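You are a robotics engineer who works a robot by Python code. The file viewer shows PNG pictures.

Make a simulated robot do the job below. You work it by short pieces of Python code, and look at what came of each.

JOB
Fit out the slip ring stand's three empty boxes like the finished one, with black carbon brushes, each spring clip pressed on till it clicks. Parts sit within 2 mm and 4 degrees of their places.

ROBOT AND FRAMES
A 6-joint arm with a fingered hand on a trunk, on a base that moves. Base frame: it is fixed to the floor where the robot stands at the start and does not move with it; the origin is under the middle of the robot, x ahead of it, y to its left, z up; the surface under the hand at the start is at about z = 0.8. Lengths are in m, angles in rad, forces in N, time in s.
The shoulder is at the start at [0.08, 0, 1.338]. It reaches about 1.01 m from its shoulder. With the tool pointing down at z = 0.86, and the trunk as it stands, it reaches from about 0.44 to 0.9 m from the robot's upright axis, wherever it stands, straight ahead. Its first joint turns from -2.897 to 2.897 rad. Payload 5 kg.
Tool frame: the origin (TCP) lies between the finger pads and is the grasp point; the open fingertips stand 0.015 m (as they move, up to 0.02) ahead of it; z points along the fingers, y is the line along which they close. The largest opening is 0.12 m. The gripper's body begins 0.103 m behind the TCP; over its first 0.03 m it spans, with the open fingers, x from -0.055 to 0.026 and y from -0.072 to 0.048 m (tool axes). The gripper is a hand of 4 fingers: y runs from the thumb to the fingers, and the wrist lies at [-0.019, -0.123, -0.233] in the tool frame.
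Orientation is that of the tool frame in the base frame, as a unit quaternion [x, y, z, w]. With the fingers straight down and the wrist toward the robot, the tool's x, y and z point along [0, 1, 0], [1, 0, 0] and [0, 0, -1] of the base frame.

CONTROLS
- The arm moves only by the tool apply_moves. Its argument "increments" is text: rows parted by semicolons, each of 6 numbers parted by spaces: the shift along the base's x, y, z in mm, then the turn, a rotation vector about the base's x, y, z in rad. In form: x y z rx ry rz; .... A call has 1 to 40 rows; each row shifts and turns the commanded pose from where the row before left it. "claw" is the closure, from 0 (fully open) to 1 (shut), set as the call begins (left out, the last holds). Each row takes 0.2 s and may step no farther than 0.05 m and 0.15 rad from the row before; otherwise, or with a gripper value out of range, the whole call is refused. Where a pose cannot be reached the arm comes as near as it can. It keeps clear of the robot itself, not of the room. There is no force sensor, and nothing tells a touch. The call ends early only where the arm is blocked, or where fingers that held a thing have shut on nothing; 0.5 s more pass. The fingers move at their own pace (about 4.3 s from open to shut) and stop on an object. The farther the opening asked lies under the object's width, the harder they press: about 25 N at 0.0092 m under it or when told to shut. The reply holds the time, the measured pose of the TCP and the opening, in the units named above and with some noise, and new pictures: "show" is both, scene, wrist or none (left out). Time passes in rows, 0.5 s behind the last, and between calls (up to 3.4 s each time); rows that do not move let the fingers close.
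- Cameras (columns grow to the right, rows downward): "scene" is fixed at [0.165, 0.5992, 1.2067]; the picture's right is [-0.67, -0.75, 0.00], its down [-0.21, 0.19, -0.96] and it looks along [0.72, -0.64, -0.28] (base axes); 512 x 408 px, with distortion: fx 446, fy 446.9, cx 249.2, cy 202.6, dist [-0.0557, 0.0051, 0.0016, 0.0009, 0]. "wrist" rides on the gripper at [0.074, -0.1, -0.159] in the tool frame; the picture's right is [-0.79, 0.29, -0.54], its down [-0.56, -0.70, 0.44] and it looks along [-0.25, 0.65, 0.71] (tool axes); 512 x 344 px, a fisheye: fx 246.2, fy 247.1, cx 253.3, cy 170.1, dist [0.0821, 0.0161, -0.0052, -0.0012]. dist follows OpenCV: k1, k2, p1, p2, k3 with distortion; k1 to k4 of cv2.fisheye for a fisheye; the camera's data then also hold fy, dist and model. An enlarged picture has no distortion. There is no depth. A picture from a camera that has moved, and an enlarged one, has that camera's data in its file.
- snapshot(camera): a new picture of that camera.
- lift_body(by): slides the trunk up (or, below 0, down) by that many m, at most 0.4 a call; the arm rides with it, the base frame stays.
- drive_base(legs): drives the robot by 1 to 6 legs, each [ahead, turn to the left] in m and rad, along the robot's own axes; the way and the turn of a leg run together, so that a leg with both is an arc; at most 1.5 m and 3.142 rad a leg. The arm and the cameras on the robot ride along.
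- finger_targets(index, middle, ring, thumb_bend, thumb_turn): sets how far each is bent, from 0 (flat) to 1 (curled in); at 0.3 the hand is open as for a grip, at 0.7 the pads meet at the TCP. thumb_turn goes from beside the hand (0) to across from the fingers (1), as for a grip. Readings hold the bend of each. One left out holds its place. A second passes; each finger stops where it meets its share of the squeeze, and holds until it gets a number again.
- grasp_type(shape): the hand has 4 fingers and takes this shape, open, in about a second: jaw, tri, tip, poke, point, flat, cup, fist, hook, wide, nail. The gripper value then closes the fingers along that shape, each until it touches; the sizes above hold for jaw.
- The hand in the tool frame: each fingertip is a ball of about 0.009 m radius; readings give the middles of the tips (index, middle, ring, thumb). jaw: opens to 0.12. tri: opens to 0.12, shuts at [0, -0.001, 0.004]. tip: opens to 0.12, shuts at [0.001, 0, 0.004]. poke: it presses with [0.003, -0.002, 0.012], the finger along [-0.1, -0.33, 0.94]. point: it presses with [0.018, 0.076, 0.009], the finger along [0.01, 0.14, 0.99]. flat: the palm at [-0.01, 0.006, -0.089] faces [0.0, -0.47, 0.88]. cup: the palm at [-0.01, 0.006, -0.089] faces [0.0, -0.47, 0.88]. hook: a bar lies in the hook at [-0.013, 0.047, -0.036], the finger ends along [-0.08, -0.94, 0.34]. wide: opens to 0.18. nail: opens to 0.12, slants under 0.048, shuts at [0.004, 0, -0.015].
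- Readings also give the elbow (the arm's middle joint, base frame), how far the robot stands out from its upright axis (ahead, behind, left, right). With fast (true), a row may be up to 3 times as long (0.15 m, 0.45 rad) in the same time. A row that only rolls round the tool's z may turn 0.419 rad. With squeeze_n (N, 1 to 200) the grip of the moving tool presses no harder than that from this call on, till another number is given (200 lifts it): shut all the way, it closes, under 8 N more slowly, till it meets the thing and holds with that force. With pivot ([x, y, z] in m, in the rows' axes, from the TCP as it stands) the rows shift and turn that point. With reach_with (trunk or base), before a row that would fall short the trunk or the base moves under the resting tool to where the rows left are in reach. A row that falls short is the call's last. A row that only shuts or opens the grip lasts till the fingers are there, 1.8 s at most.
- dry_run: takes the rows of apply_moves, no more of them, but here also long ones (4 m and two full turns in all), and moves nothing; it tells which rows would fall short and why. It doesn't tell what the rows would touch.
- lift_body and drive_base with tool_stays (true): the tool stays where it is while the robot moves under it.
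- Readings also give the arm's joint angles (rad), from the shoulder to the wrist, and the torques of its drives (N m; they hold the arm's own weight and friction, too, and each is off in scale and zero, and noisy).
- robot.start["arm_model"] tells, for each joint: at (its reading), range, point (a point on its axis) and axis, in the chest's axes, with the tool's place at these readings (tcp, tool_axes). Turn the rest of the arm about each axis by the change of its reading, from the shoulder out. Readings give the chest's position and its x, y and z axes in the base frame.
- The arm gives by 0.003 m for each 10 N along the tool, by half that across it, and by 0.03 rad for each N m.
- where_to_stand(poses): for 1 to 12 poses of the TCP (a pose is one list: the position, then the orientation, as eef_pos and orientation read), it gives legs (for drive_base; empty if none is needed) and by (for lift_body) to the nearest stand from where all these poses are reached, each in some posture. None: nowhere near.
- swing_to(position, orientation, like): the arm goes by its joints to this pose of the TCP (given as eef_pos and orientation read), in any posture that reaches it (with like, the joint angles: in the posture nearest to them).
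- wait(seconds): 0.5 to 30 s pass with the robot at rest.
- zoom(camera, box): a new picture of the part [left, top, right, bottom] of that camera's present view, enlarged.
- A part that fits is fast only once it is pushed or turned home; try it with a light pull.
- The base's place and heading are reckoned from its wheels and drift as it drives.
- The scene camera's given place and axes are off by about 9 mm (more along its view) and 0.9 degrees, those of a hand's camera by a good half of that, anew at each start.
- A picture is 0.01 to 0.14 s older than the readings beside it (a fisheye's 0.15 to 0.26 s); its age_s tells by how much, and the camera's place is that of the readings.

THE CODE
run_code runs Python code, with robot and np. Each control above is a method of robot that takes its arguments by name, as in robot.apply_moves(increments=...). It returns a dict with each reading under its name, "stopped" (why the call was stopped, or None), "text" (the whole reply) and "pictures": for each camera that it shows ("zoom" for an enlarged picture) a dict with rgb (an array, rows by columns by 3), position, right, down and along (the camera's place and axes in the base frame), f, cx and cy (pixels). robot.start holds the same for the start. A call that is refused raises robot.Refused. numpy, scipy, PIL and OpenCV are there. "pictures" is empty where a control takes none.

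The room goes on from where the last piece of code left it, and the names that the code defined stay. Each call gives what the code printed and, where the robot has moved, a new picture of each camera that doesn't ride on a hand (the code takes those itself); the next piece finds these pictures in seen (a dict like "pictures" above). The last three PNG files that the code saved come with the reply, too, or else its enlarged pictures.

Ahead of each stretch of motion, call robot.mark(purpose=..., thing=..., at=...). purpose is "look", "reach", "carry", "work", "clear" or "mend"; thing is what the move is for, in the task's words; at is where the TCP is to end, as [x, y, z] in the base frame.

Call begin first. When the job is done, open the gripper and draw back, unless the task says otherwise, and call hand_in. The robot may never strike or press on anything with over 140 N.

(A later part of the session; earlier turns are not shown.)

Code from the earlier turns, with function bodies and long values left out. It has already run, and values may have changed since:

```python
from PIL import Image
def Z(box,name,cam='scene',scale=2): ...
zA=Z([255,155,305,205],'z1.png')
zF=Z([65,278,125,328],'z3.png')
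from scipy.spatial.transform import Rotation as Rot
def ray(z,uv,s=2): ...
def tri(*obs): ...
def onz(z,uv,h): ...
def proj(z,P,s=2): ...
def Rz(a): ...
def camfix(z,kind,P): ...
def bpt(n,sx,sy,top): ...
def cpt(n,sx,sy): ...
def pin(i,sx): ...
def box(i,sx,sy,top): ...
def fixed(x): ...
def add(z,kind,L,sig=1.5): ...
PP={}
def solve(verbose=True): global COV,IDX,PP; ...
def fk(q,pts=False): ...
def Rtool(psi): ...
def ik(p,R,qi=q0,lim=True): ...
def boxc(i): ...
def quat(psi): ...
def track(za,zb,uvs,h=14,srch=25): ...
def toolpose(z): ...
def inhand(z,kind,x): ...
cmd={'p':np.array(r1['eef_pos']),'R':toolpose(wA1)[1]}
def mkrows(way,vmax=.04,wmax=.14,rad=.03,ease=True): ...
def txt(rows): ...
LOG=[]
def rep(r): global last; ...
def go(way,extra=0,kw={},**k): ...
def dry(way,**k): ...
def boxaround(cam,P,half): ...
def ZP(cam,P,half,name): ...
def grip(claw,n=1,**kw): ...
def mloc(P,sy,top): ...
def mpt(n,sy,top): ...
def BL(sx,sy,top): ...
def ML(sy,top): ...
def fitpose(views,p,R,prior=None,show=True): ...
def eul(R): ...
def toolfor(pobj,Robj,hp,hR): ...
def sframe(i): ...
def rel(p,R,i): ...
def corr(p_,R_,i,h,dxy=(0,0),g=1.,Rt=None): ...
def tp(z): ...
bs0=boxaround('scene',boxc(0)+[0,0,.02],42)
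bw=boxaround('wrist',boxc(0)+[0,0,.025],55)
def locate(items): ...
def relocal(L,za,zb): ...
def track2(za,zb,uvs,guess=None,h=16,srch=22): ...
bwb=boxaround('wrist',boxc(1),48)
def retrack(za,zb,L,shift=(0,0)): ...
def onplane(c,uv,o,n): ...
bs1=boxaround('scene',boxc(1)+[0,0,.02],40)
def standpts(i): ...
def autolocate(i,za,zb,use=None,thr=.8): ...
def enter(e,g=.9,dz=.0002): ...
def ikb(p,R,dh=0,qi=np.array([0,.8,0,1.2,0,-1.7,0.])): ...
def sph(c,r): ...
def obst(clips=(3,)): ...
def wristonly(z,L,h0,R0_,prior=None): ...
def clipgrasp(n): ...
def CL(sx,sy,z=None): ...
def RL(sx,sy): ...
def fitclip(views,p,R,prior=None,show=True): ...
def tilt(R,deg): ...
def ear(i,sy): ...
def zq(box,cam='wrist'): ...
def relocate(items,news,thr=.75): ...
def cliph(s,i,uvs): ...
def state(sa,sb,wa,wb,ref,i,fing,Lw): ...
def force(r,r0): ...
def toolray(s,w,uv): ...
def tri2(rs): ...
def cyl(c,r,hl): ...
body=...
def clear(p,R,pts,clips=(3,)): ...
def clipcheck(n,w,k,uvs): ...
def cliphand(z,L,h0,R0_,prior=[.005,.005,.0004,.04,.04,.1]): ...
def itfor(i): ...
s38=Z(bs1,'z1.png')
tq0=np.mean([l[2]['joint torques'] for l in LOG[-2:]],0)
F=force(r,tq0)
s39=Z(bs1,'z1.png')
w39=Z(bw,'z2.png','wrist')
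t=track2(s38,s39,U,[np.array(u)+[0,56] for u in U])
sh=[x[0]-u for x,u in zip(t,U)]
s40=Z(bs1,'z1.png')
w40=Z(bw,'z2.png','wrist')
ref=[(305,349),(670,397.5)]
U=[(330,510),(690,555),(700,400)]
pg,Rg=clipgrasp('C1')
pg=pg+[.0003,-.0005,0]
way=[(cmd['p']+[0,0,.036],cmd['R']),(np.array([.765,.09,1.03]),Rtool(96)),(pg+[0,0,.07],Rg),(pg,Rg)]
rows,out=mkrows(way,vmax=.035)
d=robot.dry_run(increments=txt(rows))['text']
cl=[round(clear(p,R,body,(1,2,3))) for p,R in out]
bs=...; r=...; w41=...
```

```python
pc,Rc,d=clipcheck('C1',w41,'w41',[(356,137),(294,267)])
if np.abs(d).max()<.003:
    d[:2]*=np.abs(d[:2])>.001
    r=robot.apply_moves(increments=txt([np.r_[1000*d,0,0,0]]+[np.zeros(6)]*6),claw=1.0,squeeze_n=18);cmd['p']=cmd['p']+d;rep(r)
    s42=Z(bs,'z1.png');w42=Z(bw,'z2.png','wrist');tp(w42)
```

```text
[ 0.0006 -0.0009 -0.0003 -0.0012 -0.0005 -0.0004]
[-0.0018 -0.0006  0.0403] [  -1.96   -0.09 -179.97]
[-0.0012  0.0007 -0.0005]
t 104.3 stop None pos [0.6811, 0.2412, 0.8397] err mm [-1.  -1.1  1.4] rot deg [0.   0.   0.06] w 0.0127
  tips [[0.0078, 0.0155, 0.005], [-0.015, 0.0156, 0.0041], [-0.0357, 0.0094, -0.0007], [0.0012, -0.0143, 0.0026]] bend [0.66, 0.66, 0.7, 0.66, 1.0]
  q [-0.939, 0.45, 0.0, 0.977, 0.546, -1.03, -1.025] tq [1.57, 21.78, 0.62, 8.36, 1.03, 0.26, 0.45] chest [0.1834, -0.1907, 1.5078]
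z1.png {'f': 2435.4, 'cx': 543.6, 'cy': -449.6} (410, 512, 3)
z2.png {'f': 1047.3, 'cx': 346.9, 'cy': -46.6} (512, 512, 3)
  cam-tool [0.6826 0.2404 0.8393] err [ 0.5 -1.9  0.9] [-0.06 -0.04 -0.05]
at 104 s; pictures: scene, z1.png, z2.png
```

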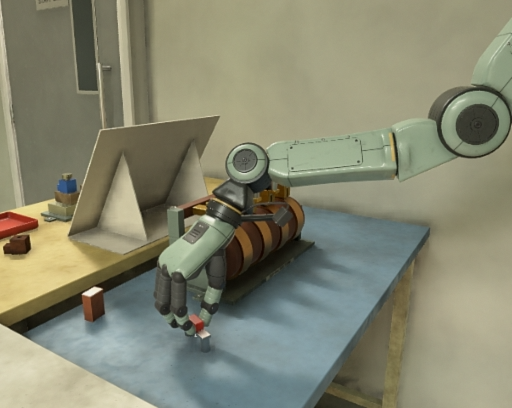

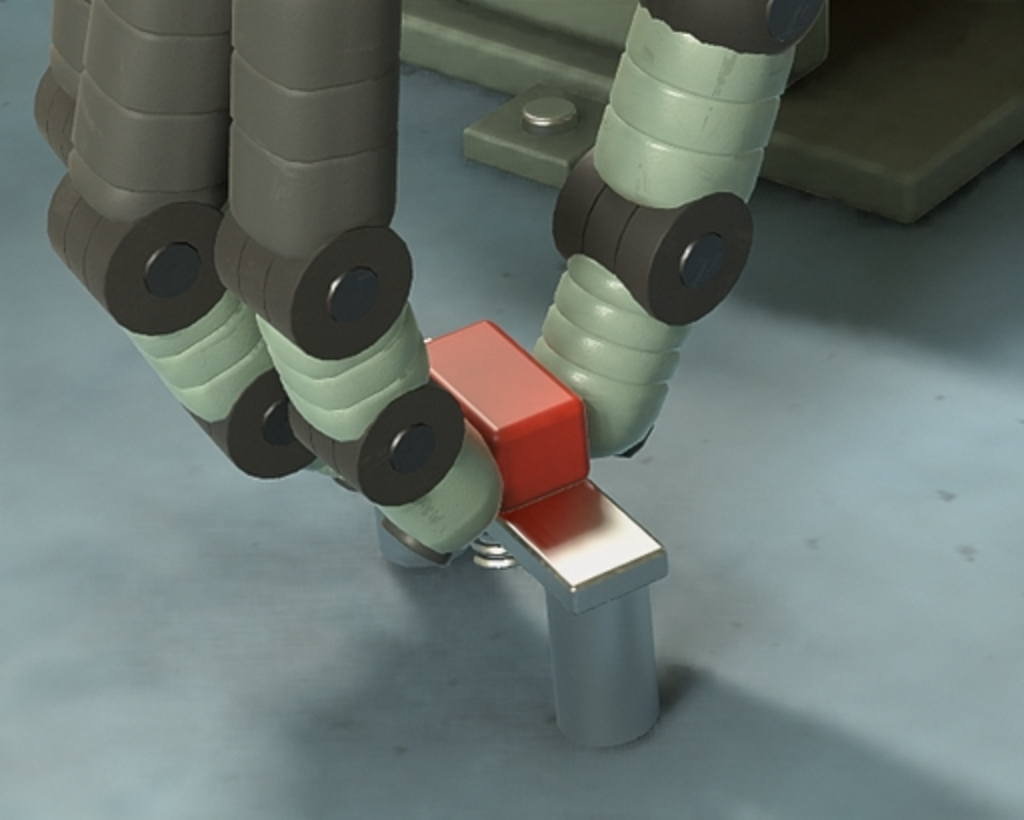

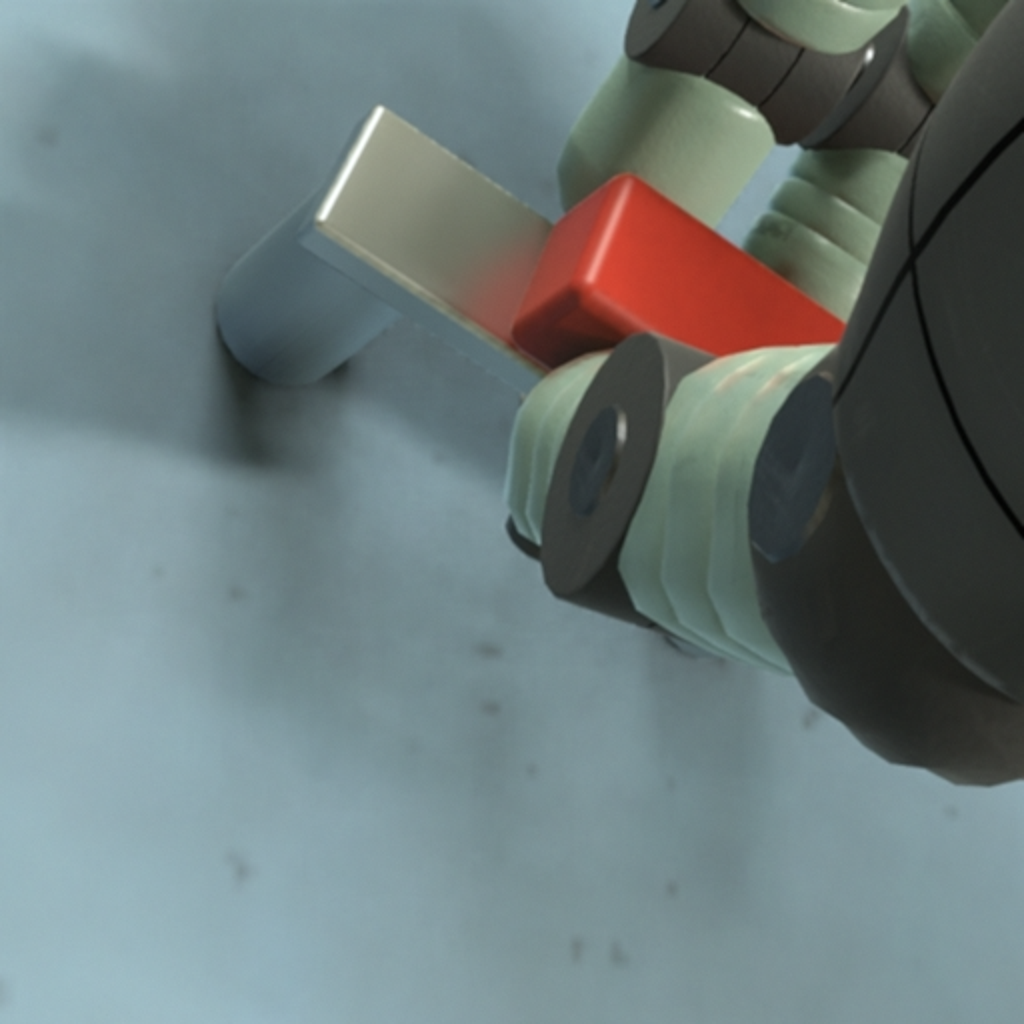

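```python
r=robot.wait(seconds=.8);rep(r)
w43=Z(bw,'z2.png','wrist')
Lw=[(CL(1,-1),(382,103)),(CL(1,1),(317,221)),(RL(1,-1),(628,172)),((RL(1,-1),RL(-1,-1)),(846,322)),((CL(1,-1),CL(-1,-1)),(555,224)),(('rim',1),(215,305)),(('rim',1),(240,362)),(('rim',1),(292,386))]
t=track2(w42,w43,[l[1] for l in Lw],srch=30);print([((x[0]-l[1]).round(1),round(x[1],2)) for x,l in zip(t,Lw)])
hp,hR=cliphand(w43,[(l[0],x[0]) for x,l in zip(t,Lw)],np.array([-.003,-.001,.0395]),np.diag([1.,-1,-1]));print(hp,eul(hR))
```

```text
t 105.1 stop None pos [0.6811, 0.2411, 0.8398] err mm [-1.  -1.2  1.5] rot deg [ 0.    0.   -0.05] w 0.0126
  tips [[0.0076, 0.0149, 0.005], [-0.015, 0.0156, 0.0041], [-0.0351, 0.0075, -0.0007], [0.0012, -0.0143, 0.0026]] bend [0.66, 0.66, 0.71, 0.66, 1.0]
  q [-0.939, 0.45, 0.0, 0.977, 0.546, -1.03, -1.025] tq [1.59, 21.42, 0.64, 7.83, 1.06, 0.3, 0.5] chest [0.1835, -0.1908, 1.5078]
z2.png {'f': 1047.3, 'cx': 346.9, 'cy': -46.6} (512, 512, 3)
[(array([-4.4,  3.9]), 0.99), (array([-4.1,  4.9]), 1.0), (array([-3.9,  3.7]), 0.97), (array([-1.6,  3.2]), 1.0), (array([-4.1,  3.5]), 0.98), (array([-3.4,  2.2]), 0.99), (array([-4.3,  4.4]), 0.99), (array([0.9, 2.5]), 0.96)]
 res [[-1.6, 1.5], [2.3, 0.5], [-1.0, -1.7], [-1.9], [0.3], [0.3], [0.9], [0.6]] sd mm [0.26 0.33 0.4 ] deg [0.47 0.45 0.46]
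[-0.0014 -0.0009  0.0393] [   1.24    0.39 -175.6 ]
at 105 s; pictures: scene, z2.png
```

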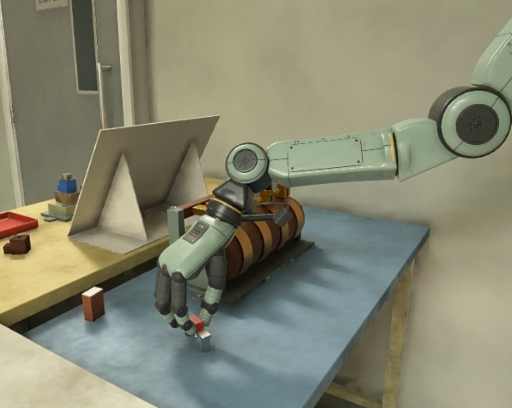

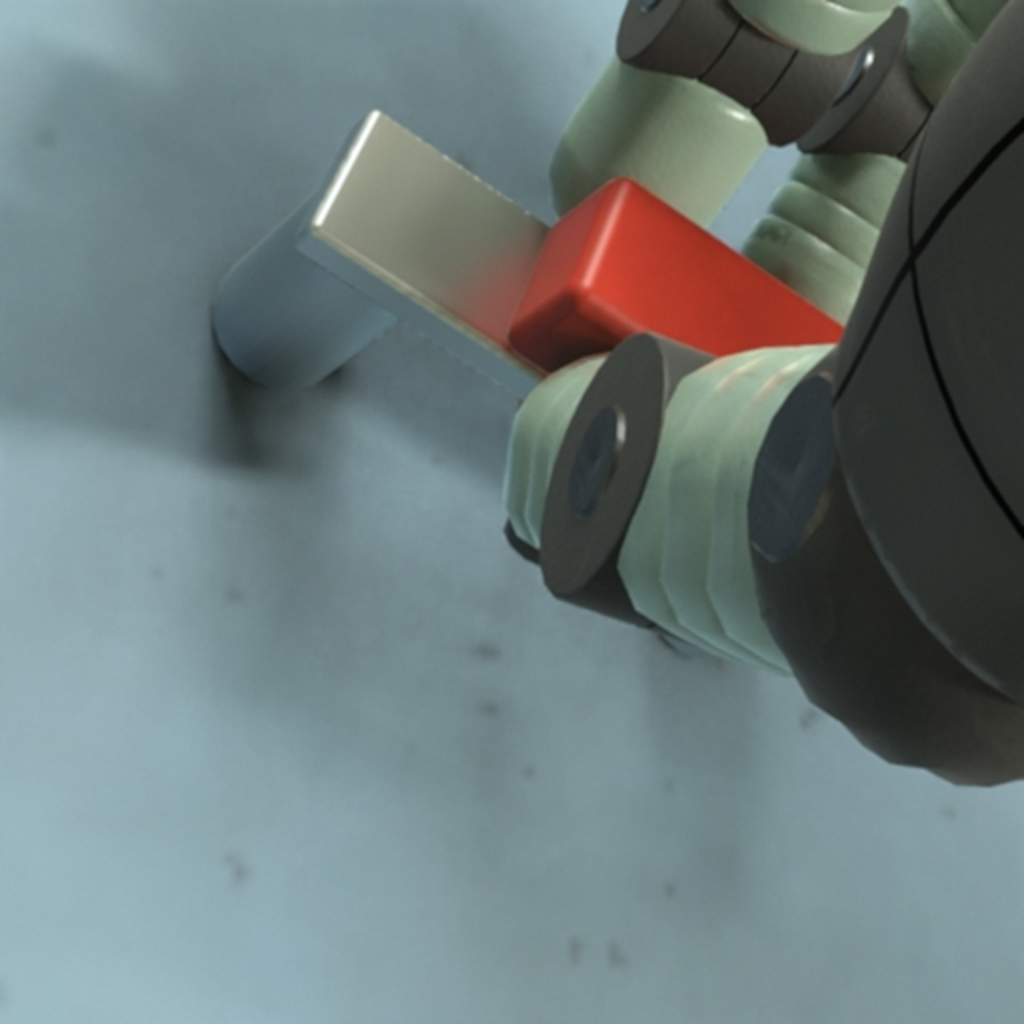

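```python
hR=hR@Rot.from_rotvec([np.radians(-.8),0,0]).as_matrix();print(eul(hR))
o,Rs=sframe(0)
ph,Rh=toolfor(o+[0,0,.0135],Rs,hp,hR)
way=[(cmd['p']+[0,0,.06],cmd['R']),(ph+[-.085,.045,.014],Rtool(100)),(ph+[0,0,.016],Rh),(ph,Rh)]
clp=np.array([hp+hR@[x,y,z] for x in(-.036,-.02,.02,.036) for y in(-.008,.008) for z in(0,.028)])
rows,out=mkrows(way,vmax=.033,rad=.02)
d=robot.dry_run(increments=txt(rows))['text'];c1=[round(clear(p,R,clp,(1,2,3))) for p,R in out];c2=[round(clear(p,R,body,(1,2,3))) for p,R in out];print(d,min(ikb(p,R)[0][5] for p,R in out),c1,c2)
if d.startswith('every') and min(c1[:-2])>10 and min(c2)>8:
    robot.mark(purpose='carry',thing='spring clip',at=(ph-[0,0,.004]).tolist())
    r=go(way,vmax=.033,rad=.02,extra=3)
    s44=Z(bs0,'z1.png');w44=Z(bw,'z2.png','wrist');w44b=Z(bwb,'z3.png','wrist');tp(w44)
```

```text
[   1.24    0.39 -176.4 ]
every row is in reach
fingertips at the last pose, as now bent (base frame): [[0.808, 0.08, 1.022], [0.83, 0.087, 1.023], [0.853, 0.086, 1.028], [0.824, 0.054, 1.022]] -1.781666082684526 [109, 109, 112, 116, 94, 73, 59, 60, 51, 34, 19, 17, 8, 2] [74, 77, 94, 103, 93, 82, 76, 63, 52, 49, 39, 39, 32, 25]
t 108.3 stop None pos [0.822, 0.0672, 1.0253] err mm [ 0.6 -1.6  0.3] rot deg [ 0.06 -0.07  0.27] w 0.0128
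  tips [[0.0076, 0.0149, 0.005], [-0.0141, 0.0147, 0.0042], [-0.0351, 0.0075, -0.0007], [-0.0001, -0.0143, 0.0024]] bend [0.66, 0.66, 0.71, 0.66, 1.0]
  q [-0.529, 0.716, 0.0, 1.037, 0.721, -1.738, -1.499] tq [1.21, 27.01, 0.48, 7.97, 1.61, -0.1, 0.55] chest [0.1839, -0.191, 1.5078]
z1.png {'f': 2712.2, 'cx': 415.7, 'cy': 254.4} (410, 512, 3)
z2.png {'f': 1047.3, 'cx': 346.9, 'cy': -46.6} (512, 512, 3)
z3.png {'f': 978.1, 'cx': 526.6, 'cy': -316.8} (512, 512, 3)
  cam-tool [0.8219 0.0669 1.0258] err [ 0.5 -2.   0.8] [0.07 0.   0.18]
at 108 s; pictures: scene, z1.png, z2.png, z3.png
```

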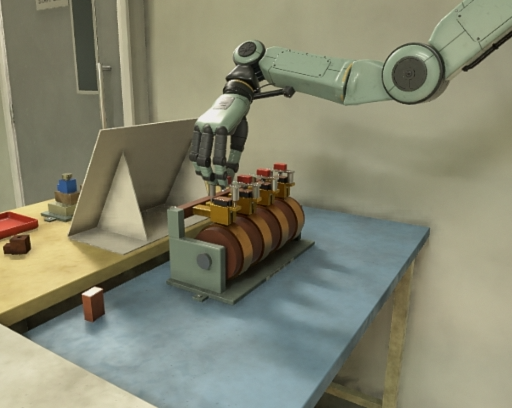

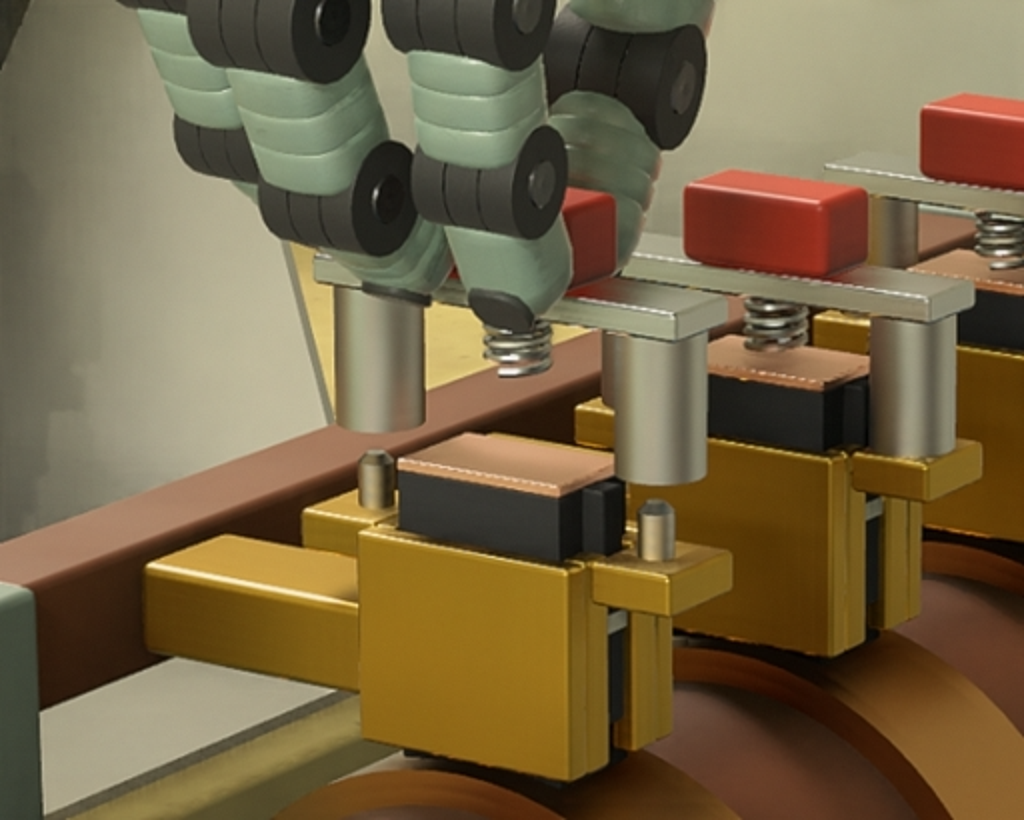

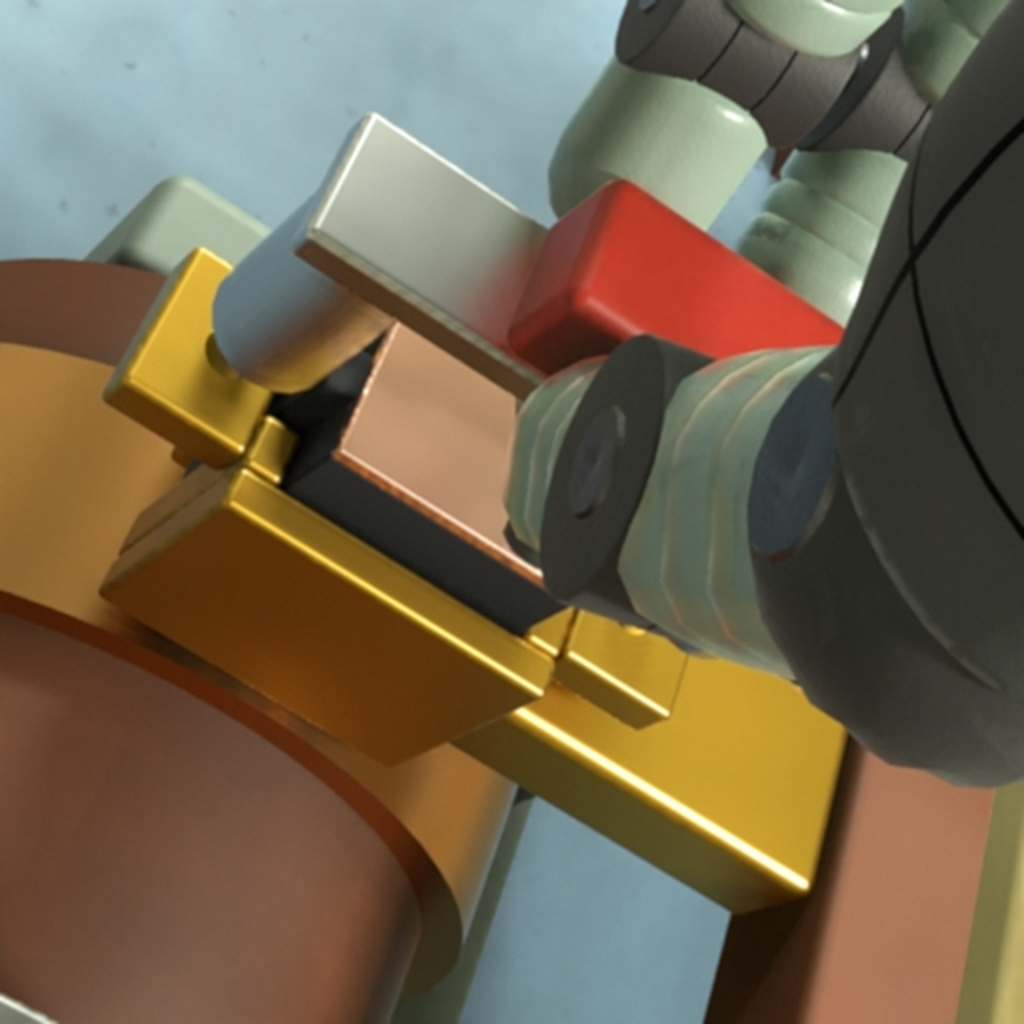

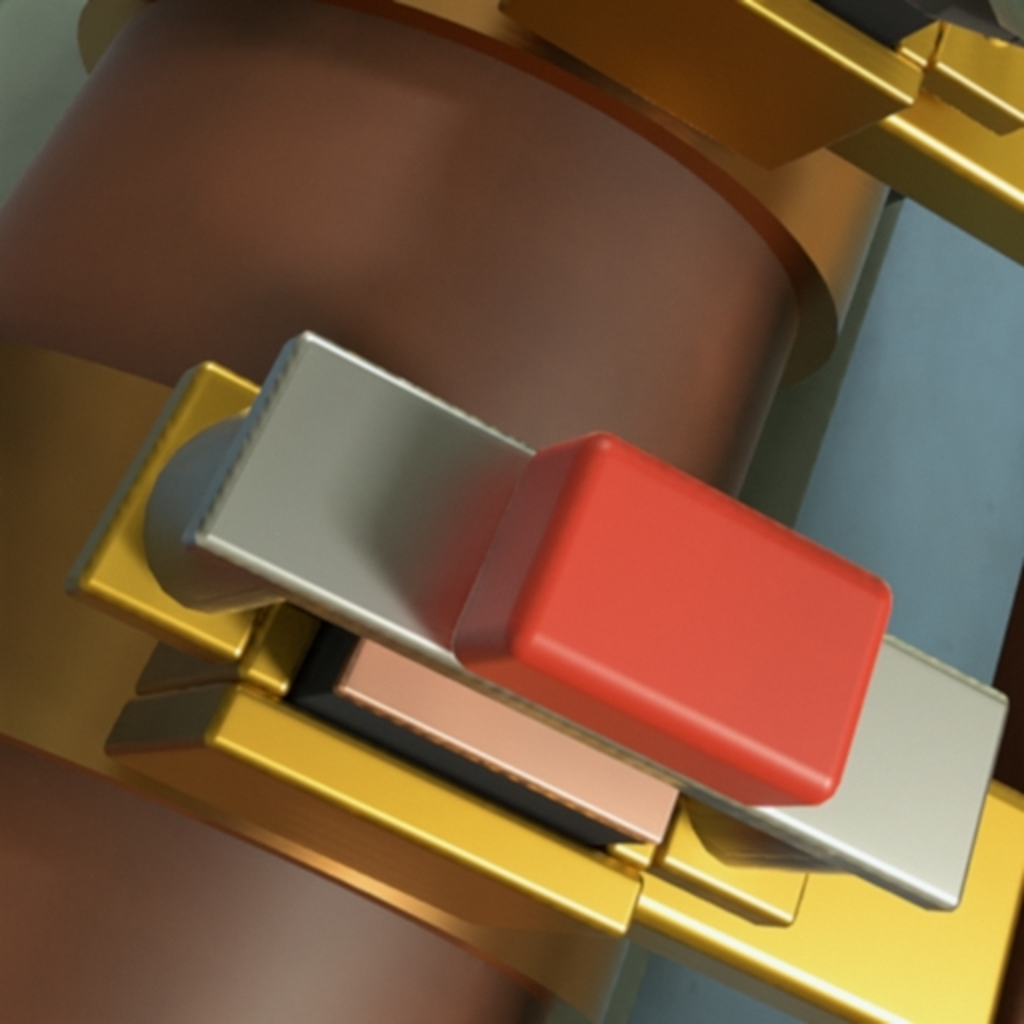

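```python
it44=relocate(itfor(0),(w44,w44b))
Ls=[(CL(-1,-1),(313,255)),(CL(1,-1),(675,313)),(CL(1,-1,.024),(675,341)),(CL(1,1),(728,296)),(('cyl',1),(615,420)),(('cyl',1),(708,410)),(('rim',1),(660,486)),(('cyl',-1),(335,370)),(('cyl',-1),(424,370)),(('rim',-1),(381,433))]
Lw=[(CL(1,-1),(373,111)),(CL(1,1),(310,231)),(RL(1,-1),(621,178)),((RL(1,-1),RL(-1,-1)),(843,328)),((CL(1,-1),CL(-1,-1)),(549,231)),(('rim',1),(212,315)),(('rim',1),(237,370)),(('rim',1),(287,393))]
p_,R_=fitclip([(camfix(s44,'s',PP),Ls,1.5),(camfix(w44,'t',PP),Lw,2)],boxc(0)+[0,0,.013],Rs);rel(p_,R_,0)
if np.abs(eul(Rs.T@R_)).max()<1.5 and np.abs((p_-boxc(0))[:2]).max()<.003:
    r=go([corr(p_,R_,0,.0102,g=0)],vmax=.006,extra=2)
    s45=Z(bs0,'z1.png');w45=Z(bw,'z2.png','wrist');w45b=zq(bwb);tp(w45)
    it45=relocate(itfor(0),(w45,w45b))
    print([(x[0]-l[1]).round(1) for x,l in zip(track2(w44,w45,[l[1] for l in Lw[:3]]),Lw)])
    U=[(330,275),(675,327)];t=track2(s44,s45,U,[np.array(u)+[-4,22] for u in U]);sh=[x[0]-u for x,u in zip(t,U)];print(sh)
    p_,R_=fitclip([(camfix(s45,'s',PP),[(m,np.array(u)+np.mean(sh,0)) for m,u in Ls],1.5),(camfix(w45,'t',PP),Lw,2)],boxc(0)+[0,0,.013],Rs);rel(p_,R_,0)
```

```text
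view [-0.1  0.7 -0.6  0.4  0.1 -0.8] [[-3.6, 0.5], [2.6, -1.7], [-0.8, 1.3], [2.6, 0.5], [-1.0, 0.0], [-1.8, -1.1]]
 res [[0.4, 1.0], [-0.6, 1.5], [-0.6, 0.4], [-1.7, -0.7], [-0.8], [-0.6], [3.8], [-2.0], [-0.8], [2.2], [-1.1, 0.9], [0.3, 0.7], [-1.3, -0.6], [-1.4], [0.7], [-1.6], [-0.5], [2.2]] sd mm [0.14 0.18 0.11] deg [0.35 0.21 0.22]
  rel mm [-0.11  1.54 13.97] ypr [0.36 0.38 0.01]
t 109.0 stop None pos [0.8194, 0.0698, 1.0231] err mm [-1.5 -0.5  1.8] rot deg [ 0.06 -0.07  0.27] w 0.0128
  tips [[0.0076, 0.0149, 0.005], [-0.0141, 0.0147, 0.0042], [-0.0351, 0.0075, -0.0007], [-0.0001, -0.0143, 0.0024]] bend [0.66, 0.66, 0.71, 0.66, 1.0]
  q [-0.532, 0.714, 0.0, 1.031, 0.721, -1.73, -1.501] tq [1.54, 27.66, 0.57, 7.76, 1.62, -0.22, 0.46] chest [0.1837, -0.1907, 1.5078]
z1.png {'f': 2712.2, 'cx': 415.7, 'cy': 254.4} (410, 512, 3)
z2.png {'f': 1047.3, 'cx': 346.9, 'cy': -46.6} (512, 512, 3)
  cam-tool [0.8212 0.0688 1.0219] err [ 0.3 -1.5  0.6] [ 0.1  -0.    0.18]
 view [-0.3  0.3 -0.5  0.3  0.2 -0.9] [[-3.5, -0.1], [2.4, -1.7], [-1.0, 1.4], [2.9, 0.6], [-1.4, -0.1], [-1.6, -0.8]]
[array([ 0.1, -0.1]), array([0., 0.]), array([-0.,  0.])]
[array([-3.9837, 23.1539]), array([-4.2026, 24.1216])]
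 res [[0.7, 1.0], [0.2, 2.2], [0.1, 1.1], [-1.0, -0.1], [-0.3], [-1.3], [3.1], [-1.7], [-1.1], [2.0], [-0.2, 1.1], [1.2, 1.2], [-0.1, -0.3], [-0.9], [1.2], [-0.8], [0.0], [2.2]] sd mm [0.14 0.18 0.11] deg [0.35 0.21 0.22]
  rel mm [ 0.32 -0.21 10.36] ypr [ 0.42  0.36 -0.13]
at 109 s; pictures: scene, z1.png, z2.png
```

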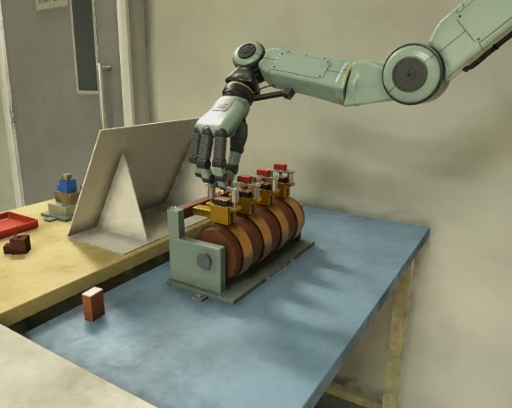

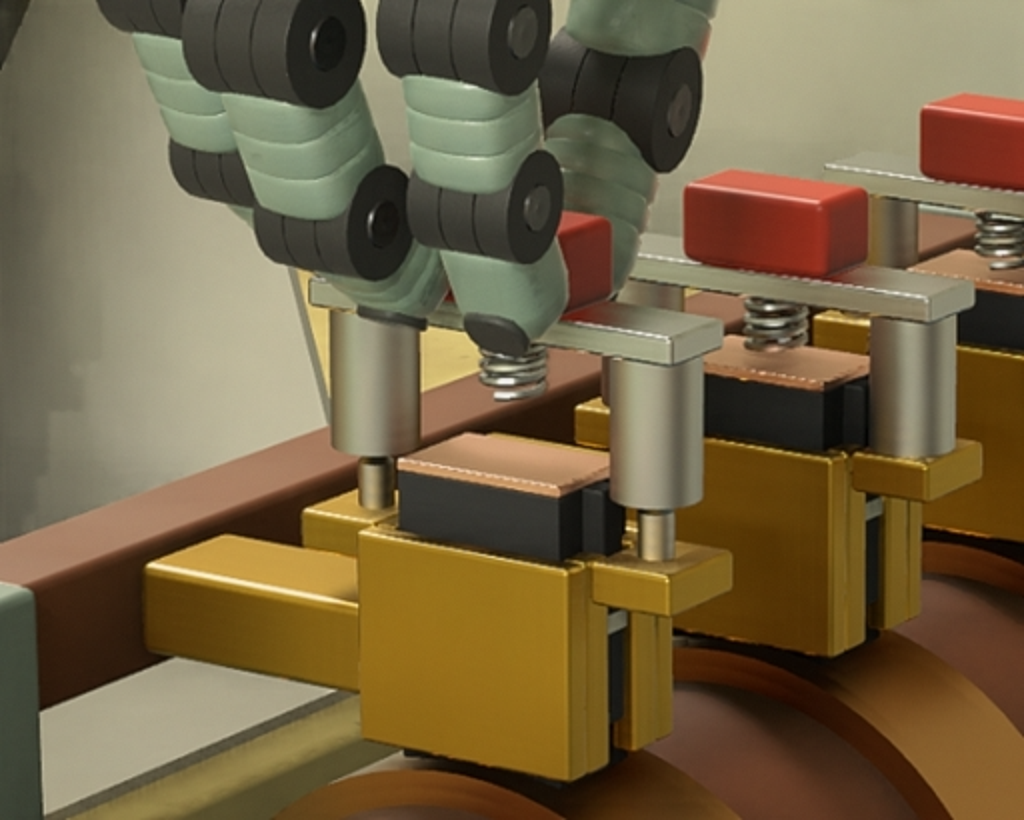

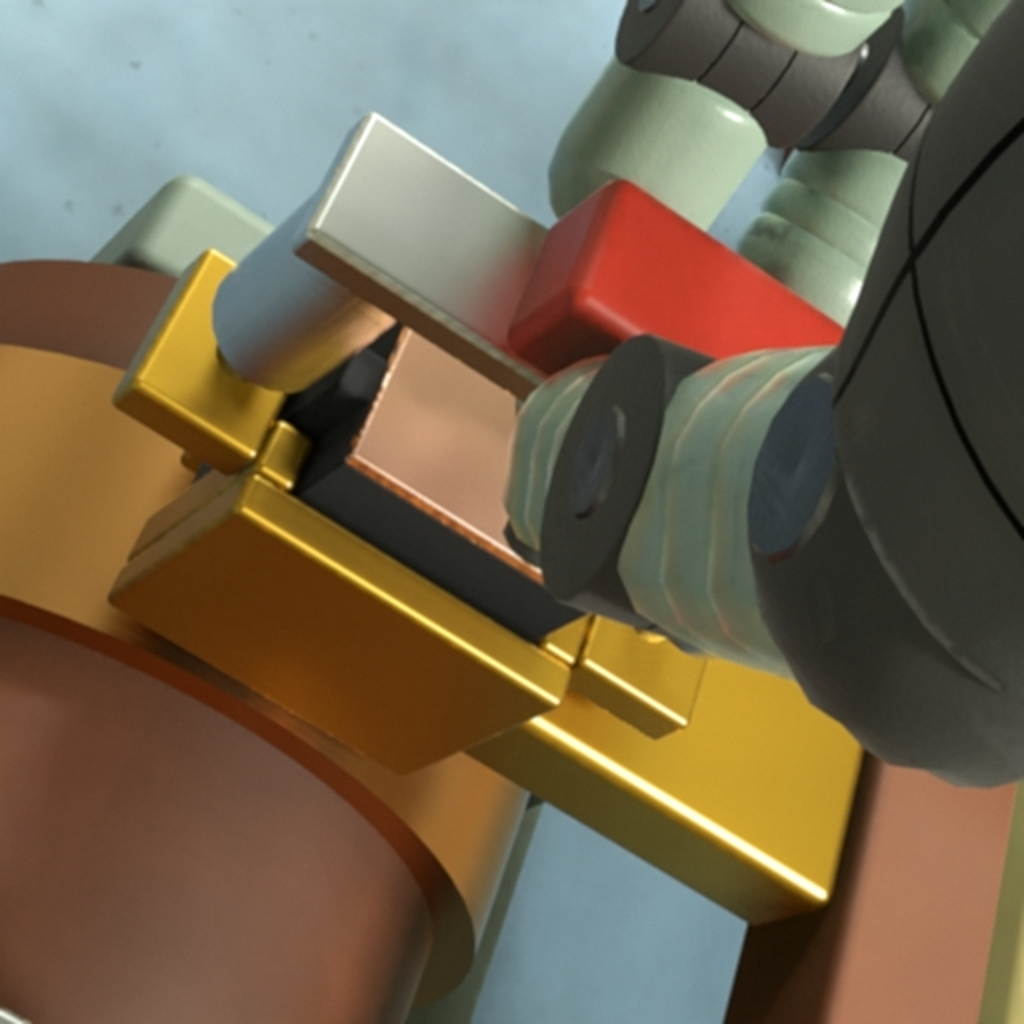

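```python
tq0=np.mean([l[2]['joint torques'] for l in LOG[-2:]],0)
robot.mark(purpose='work',thing='spring clip',at=(cmd['p']-[0,0,.01]).tolist())
r=go([(cmd['p']+[0,0,-.0185],cmd['R'])],vmax=.0028,extra=1);print(force(r,tq0))
s46=Z(bs0,'z1.png');w46=Z(bw,'z2.png','wrist');tp(w46)
U=[(326,298),(671,351)];t=track2(s45,s46,U,[np.array(u)+[0,58] for u in U]);sh=[x[0]-u for x,u in zip(t,U)];print(sh,[x[1] for x in t])
ref=[np.array([309,278.2])+sh[0],np.array([670.8,337.1])+sh[1]];print(cliph(s46,0,ref))
```

```text
t 110.9 stop None pos [0.8206, 0.0692, 1.0105] err mm [-0.3 -1.1  7.7] rot deg [ 0.21 -0.27  0.15] w 0.0134
  tips [[0.0074, 0.0148, 0.005], [-0.0141, 0.0147, 0.0042], [-0.0351, 0.0075, -0.0007], [-0.0005, -0.0146, 0.0029]] bend [0.67, 0.67, 0.71, 0.66, 1.0]
  q [-0.532, 0.71, 0.0, 1.002, 0.717, -1.7, -1.525] tq [0.9, 17.77, 0.69, 3.7, -0.04, -0.44, 0.34] chest [0.1812, -0.1915, 1.5095]
[ 1.5 -0.2 13.5]
z1.png {'f': 2712.2, 'cx': 415.7, 'cy': 254.4} (410, 512, 3)
z2.png {'f': 1047.3, 'cx': 346.9, 'cy': -46.6} (512, 512, 3)
  cam-tool [0.8211 0.0689 1.0102] err [ 0.1 -1.4  7.5] [ 0.25 -0.28  0.09]
[array([-0.7072, 60.835 ]), array([-1.71  , 59.3962])] [0.7416530251502991, 0.9438475370407104]
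[array([-35.84,   0.33]), array([35.74,  0.72])]
at 111 s; pictures: scene, z1.png, z2.png
```

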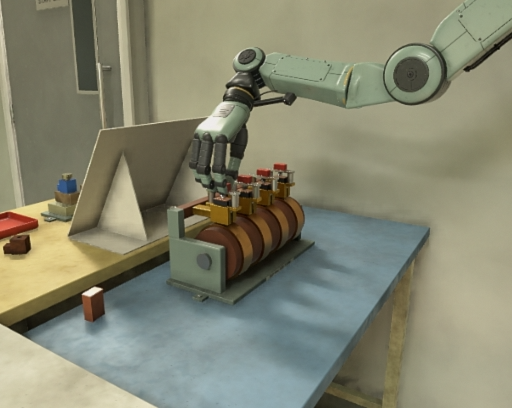

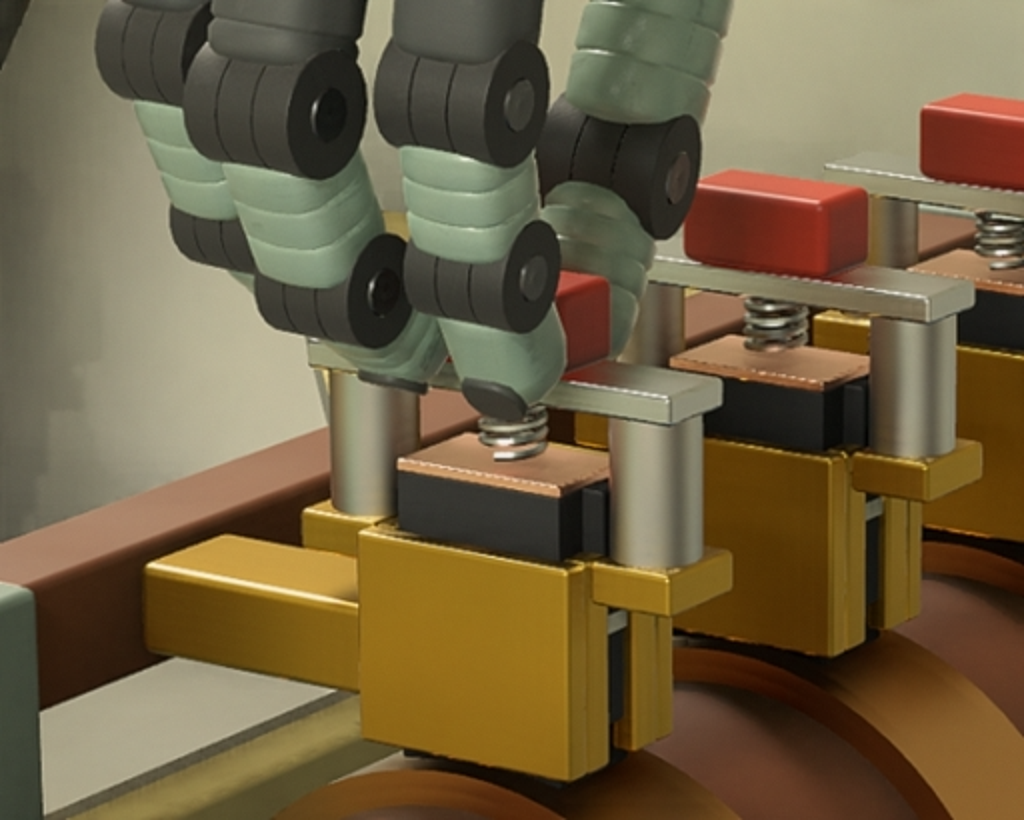

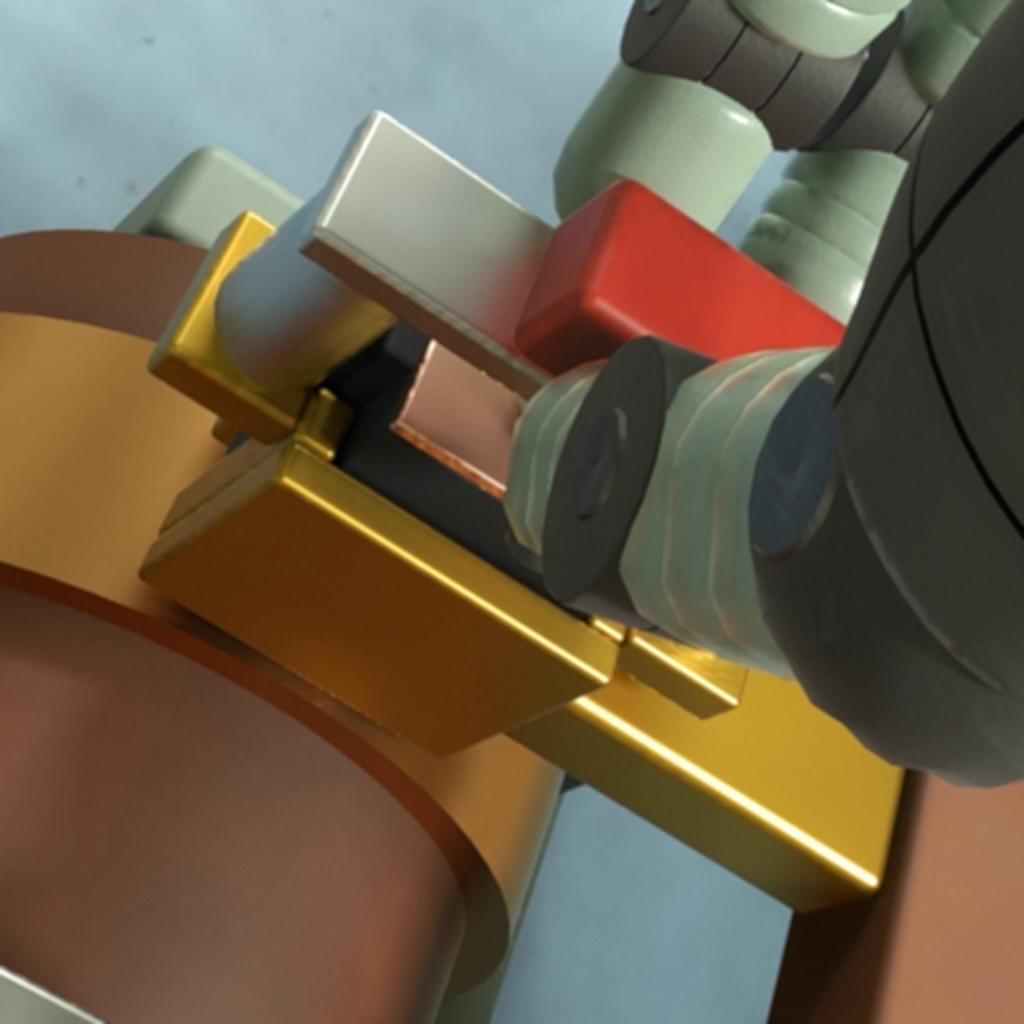

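```python
robot.mark(purpose='work',thing='spring clip',at=(cmd['p']+[0,0,.011]).tolist())
r=go([(cmd['p']+[0,0,.011],cmd['R'])],vmax=.004,extra=1);F=force(r,tq0);print(F)
s47=Z(bs0,'z1.png')
U=[(338,505),(695,558),(708,398),(670,410)];mv=np.array([(x[0]-u) for x,u in zip(track2(s46,s47,U),U)]);print(mv.round(1))
if F[2]<-3 and np.abs(mv).max()<1:
    pe=np.array([.745,.085,1.11])
    robot.mark(purpose='clear',thing='spring clip',at=pe.tolist())
    r=grip(0.72)
    way=[(cmd['p']+[0,0,.05],cmd['R']),(pe,Rtool(88))]
    rows,out=mkrows(way,vmax=.03);d=robot.dry_run(increments=txt(rows))['text'];print(d)
    if d.startswith('every') and r['width']>.028:
        r=go(way,vmax=.03,kw=dict(claw=0.45),extra=1)
        sF=Z([200,155,305,235],'z2.png')
        w=robot.snapshot(camera='wrist')['pictures']['wrist']
        Image.fromarray(w['rgb']).resize((1024,688),Image.LANCZOS).save('z3.png')
```

```text
t 112.0 stop None pos [0.8212, 0.0693, 1.0134] err mm [ 0.3 -1.  -0.4] rot deg [-0.07  0.04  0.05] w 0.0132
  tips [[0.0074, 0.0148, 0.005], [-0.0141, 0.0147, 0.0042], [-0.0351, 0.0075, -0.0007], [-0.0005, -0.0146, 0.0029]] bend [0.67, 0.66, 0.71, 0.66, 1.0]
  q [-0.532, 0.709, 0.0, 1.014, 0.717, -1.712, -1.515] tq [1.96, 29.38, 0.48, 8.7, 1.99, -0.84, 0.58] chest [0.1831, -0.1889, 1.5076]
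[ 1.8  2.  -4.8]
z1.png {'f': 2712.2, 'cx': 415.7, 'cy': 254.4} (410, 512, 3)
[[-0.  -0. ]
 [-0.  -0.1]
 [ 0.2 -0. ]
 [ 0.5  0. ]]
t 113.5 stop None pos [0.8204, 0.0688, 1.0148] err mm [-0.5 -1.5  1. ] rot deg [0.16 0.06 0.27] w 0.0349
  tips [[0.0082, 0.0252, 0.0055], [-0.0145, 0.0262, 0.004], [-0.0357, 0.026, -0.0002], [-0.0008, -0.0272, 0.0029]] bend [0.59, 0.59, 0.59, 0.58, 1.0]
  q [-0.532, 0.71, 0.0, 1.016, 0.719, -1.716, -1.513] tq [1.13, 26.42, 0.75, 7.76, 1.49, -0.2, 0.44] chest [0.183, -0.1898, 1.5088]
every row is in reach
fingertips at the last pose, as now bent (base frame): [[0.737, 0.109, 1.106], [0.759, 0.11, 1.107], [0.781, 0.109, 1.111], [0.743, 0.057, 1.108]]
t 115.2 stop None pos [0.7434, 0.0842, 1.1113] err mm [-1.6 -0.8  1.3] rot deg [ 0.23 -0.23 -0.06] w 0.0632
  tips [[0.0081, 0.0426, 0.0045], [-0.0139, 0.0418, 0.0044], [-0.0364, 0.0442, -0.0002], [-0.0014, -0.0435, 0.003]] bend [0.48, 0.48, 0.48, 0.5, 1.0]
  q [-0.62, 0.508, 0.0, 1.705, 0.63, -1.874, -0.902] tq [1.18, 22.24, 0.89, 6.64, 1.13, 0.43, 0.42] chest [0.1827, -0.19, 1.5088]
z2.png {'f': 2170.6, 'cx': 240.0, 'cy': 242.0} (410, 512, 3)
at 115 s; pictures: scene, z1.png, z2.png, z3.png
```

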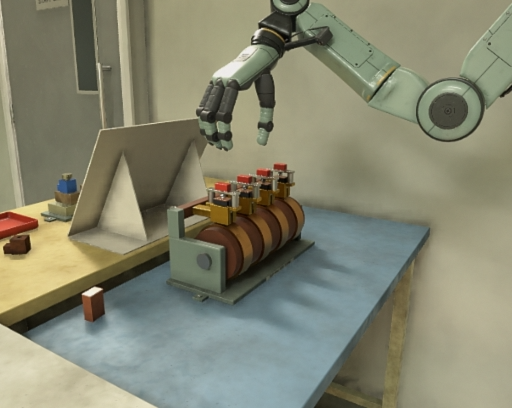

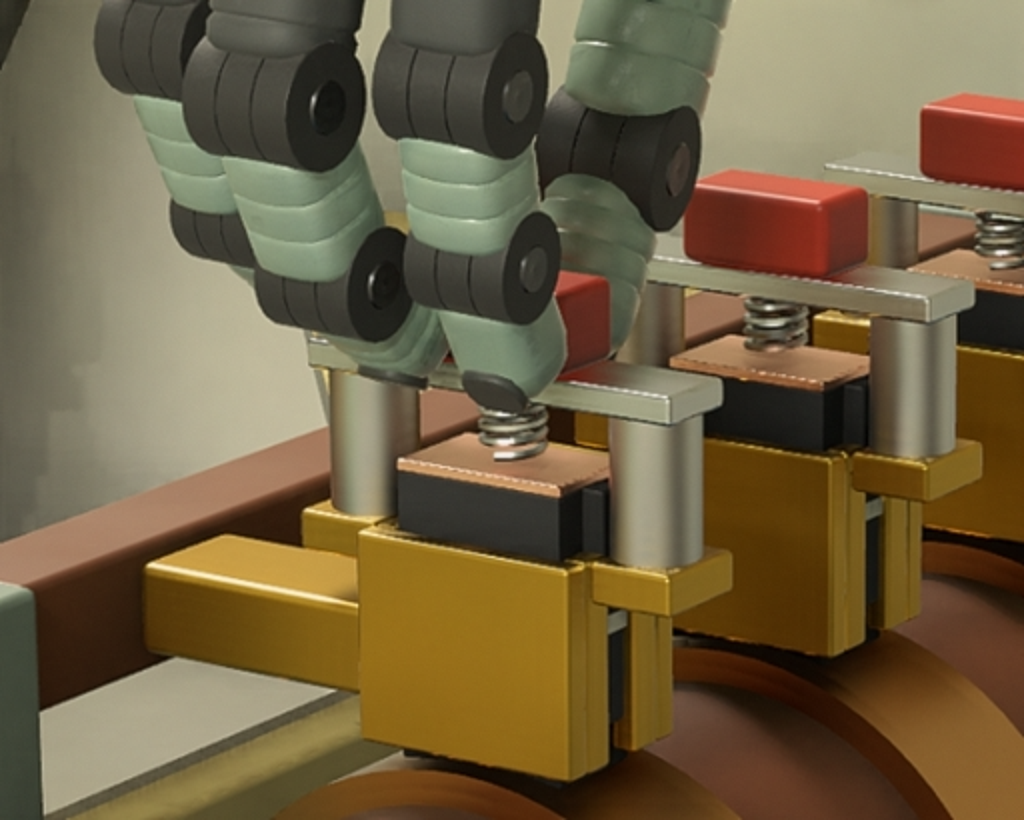

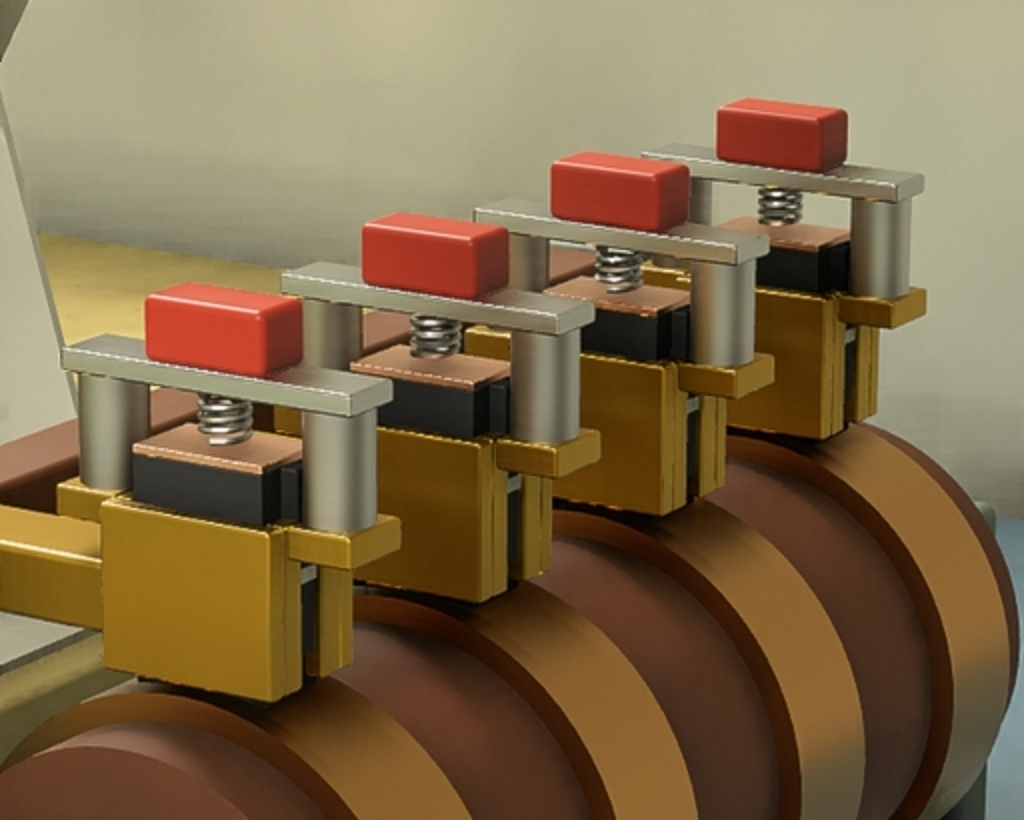

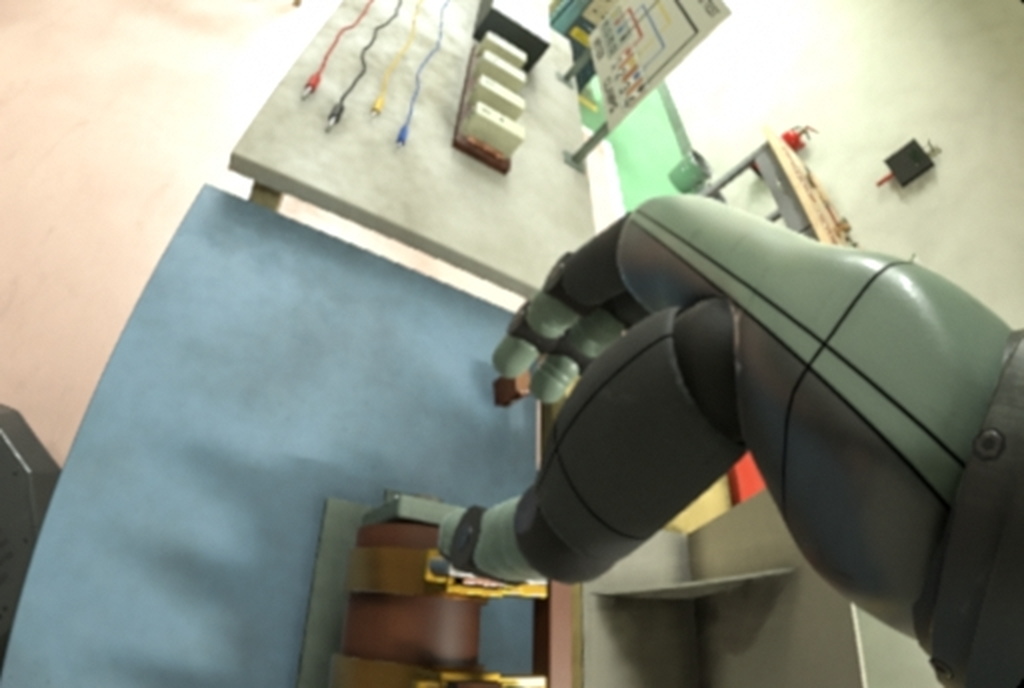

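```python
c=camfix(sF,'s',PP)
for i,(pl,br,mk) in enumerate([([(62,347),(351,394)],(263,467),(309,574)),([(282,274),(558,311)],(473,382),(515,483)),([(474,208),(737,245)],(656,312),(694,404)),([(642,151),(897,181)],(819,245),(851,334))]):
    o,Rs=sframe(i)
    print(i,'clip',cliph(sF,i,pl),'brush',(1000*Rs.T@(onplane(c,br,o-Rs[:,1]*.0098,Rs[:,1])-o)).round(1),'mark z',round(1000*(onplane(c,mk,o,Rs[:,1])-o)[2],1))
zF2=zq([65,278,125,328],'scene');zA2=Z([255,155,305,205],'z1.png')
print([x[0].round(1) for x in track2(zF,zF2,[(297,265),(481,720)])],[x[0].round(1) for x in track2(zA,zA2,[(580,168),(750,262)])])
```

```text
0 clip [array([-35.66,   0.59]), array([35.96,  0.78])] brush [16.1 -9.8 11.6] mark z -12.7
1 clip [array([-35.53,   0.39]), array([35.76,  1.36])] brush [15.8 -9.8 11.8] mark z -12.5
2 clip [array([-35.42,   0.73]), array([35.4 ,  0.51])] brush [15.7 -9.8 11. ] mark z -12.4
3 clip [array([-35.62,   0.75]), array([35.87,  1.3 ])] brush [16.2 -9.8 11.7] mark z -12.3
z1.png {'f': 3653.1, 'cx': 3.4, 'cy': 390.0} (410, 512, 3)
[array([296.9, 265. ]), array([481., 720.])] [array([579.4, 167.8]), array([750., 262.])]
at 115 s; pictures: z1.png
```

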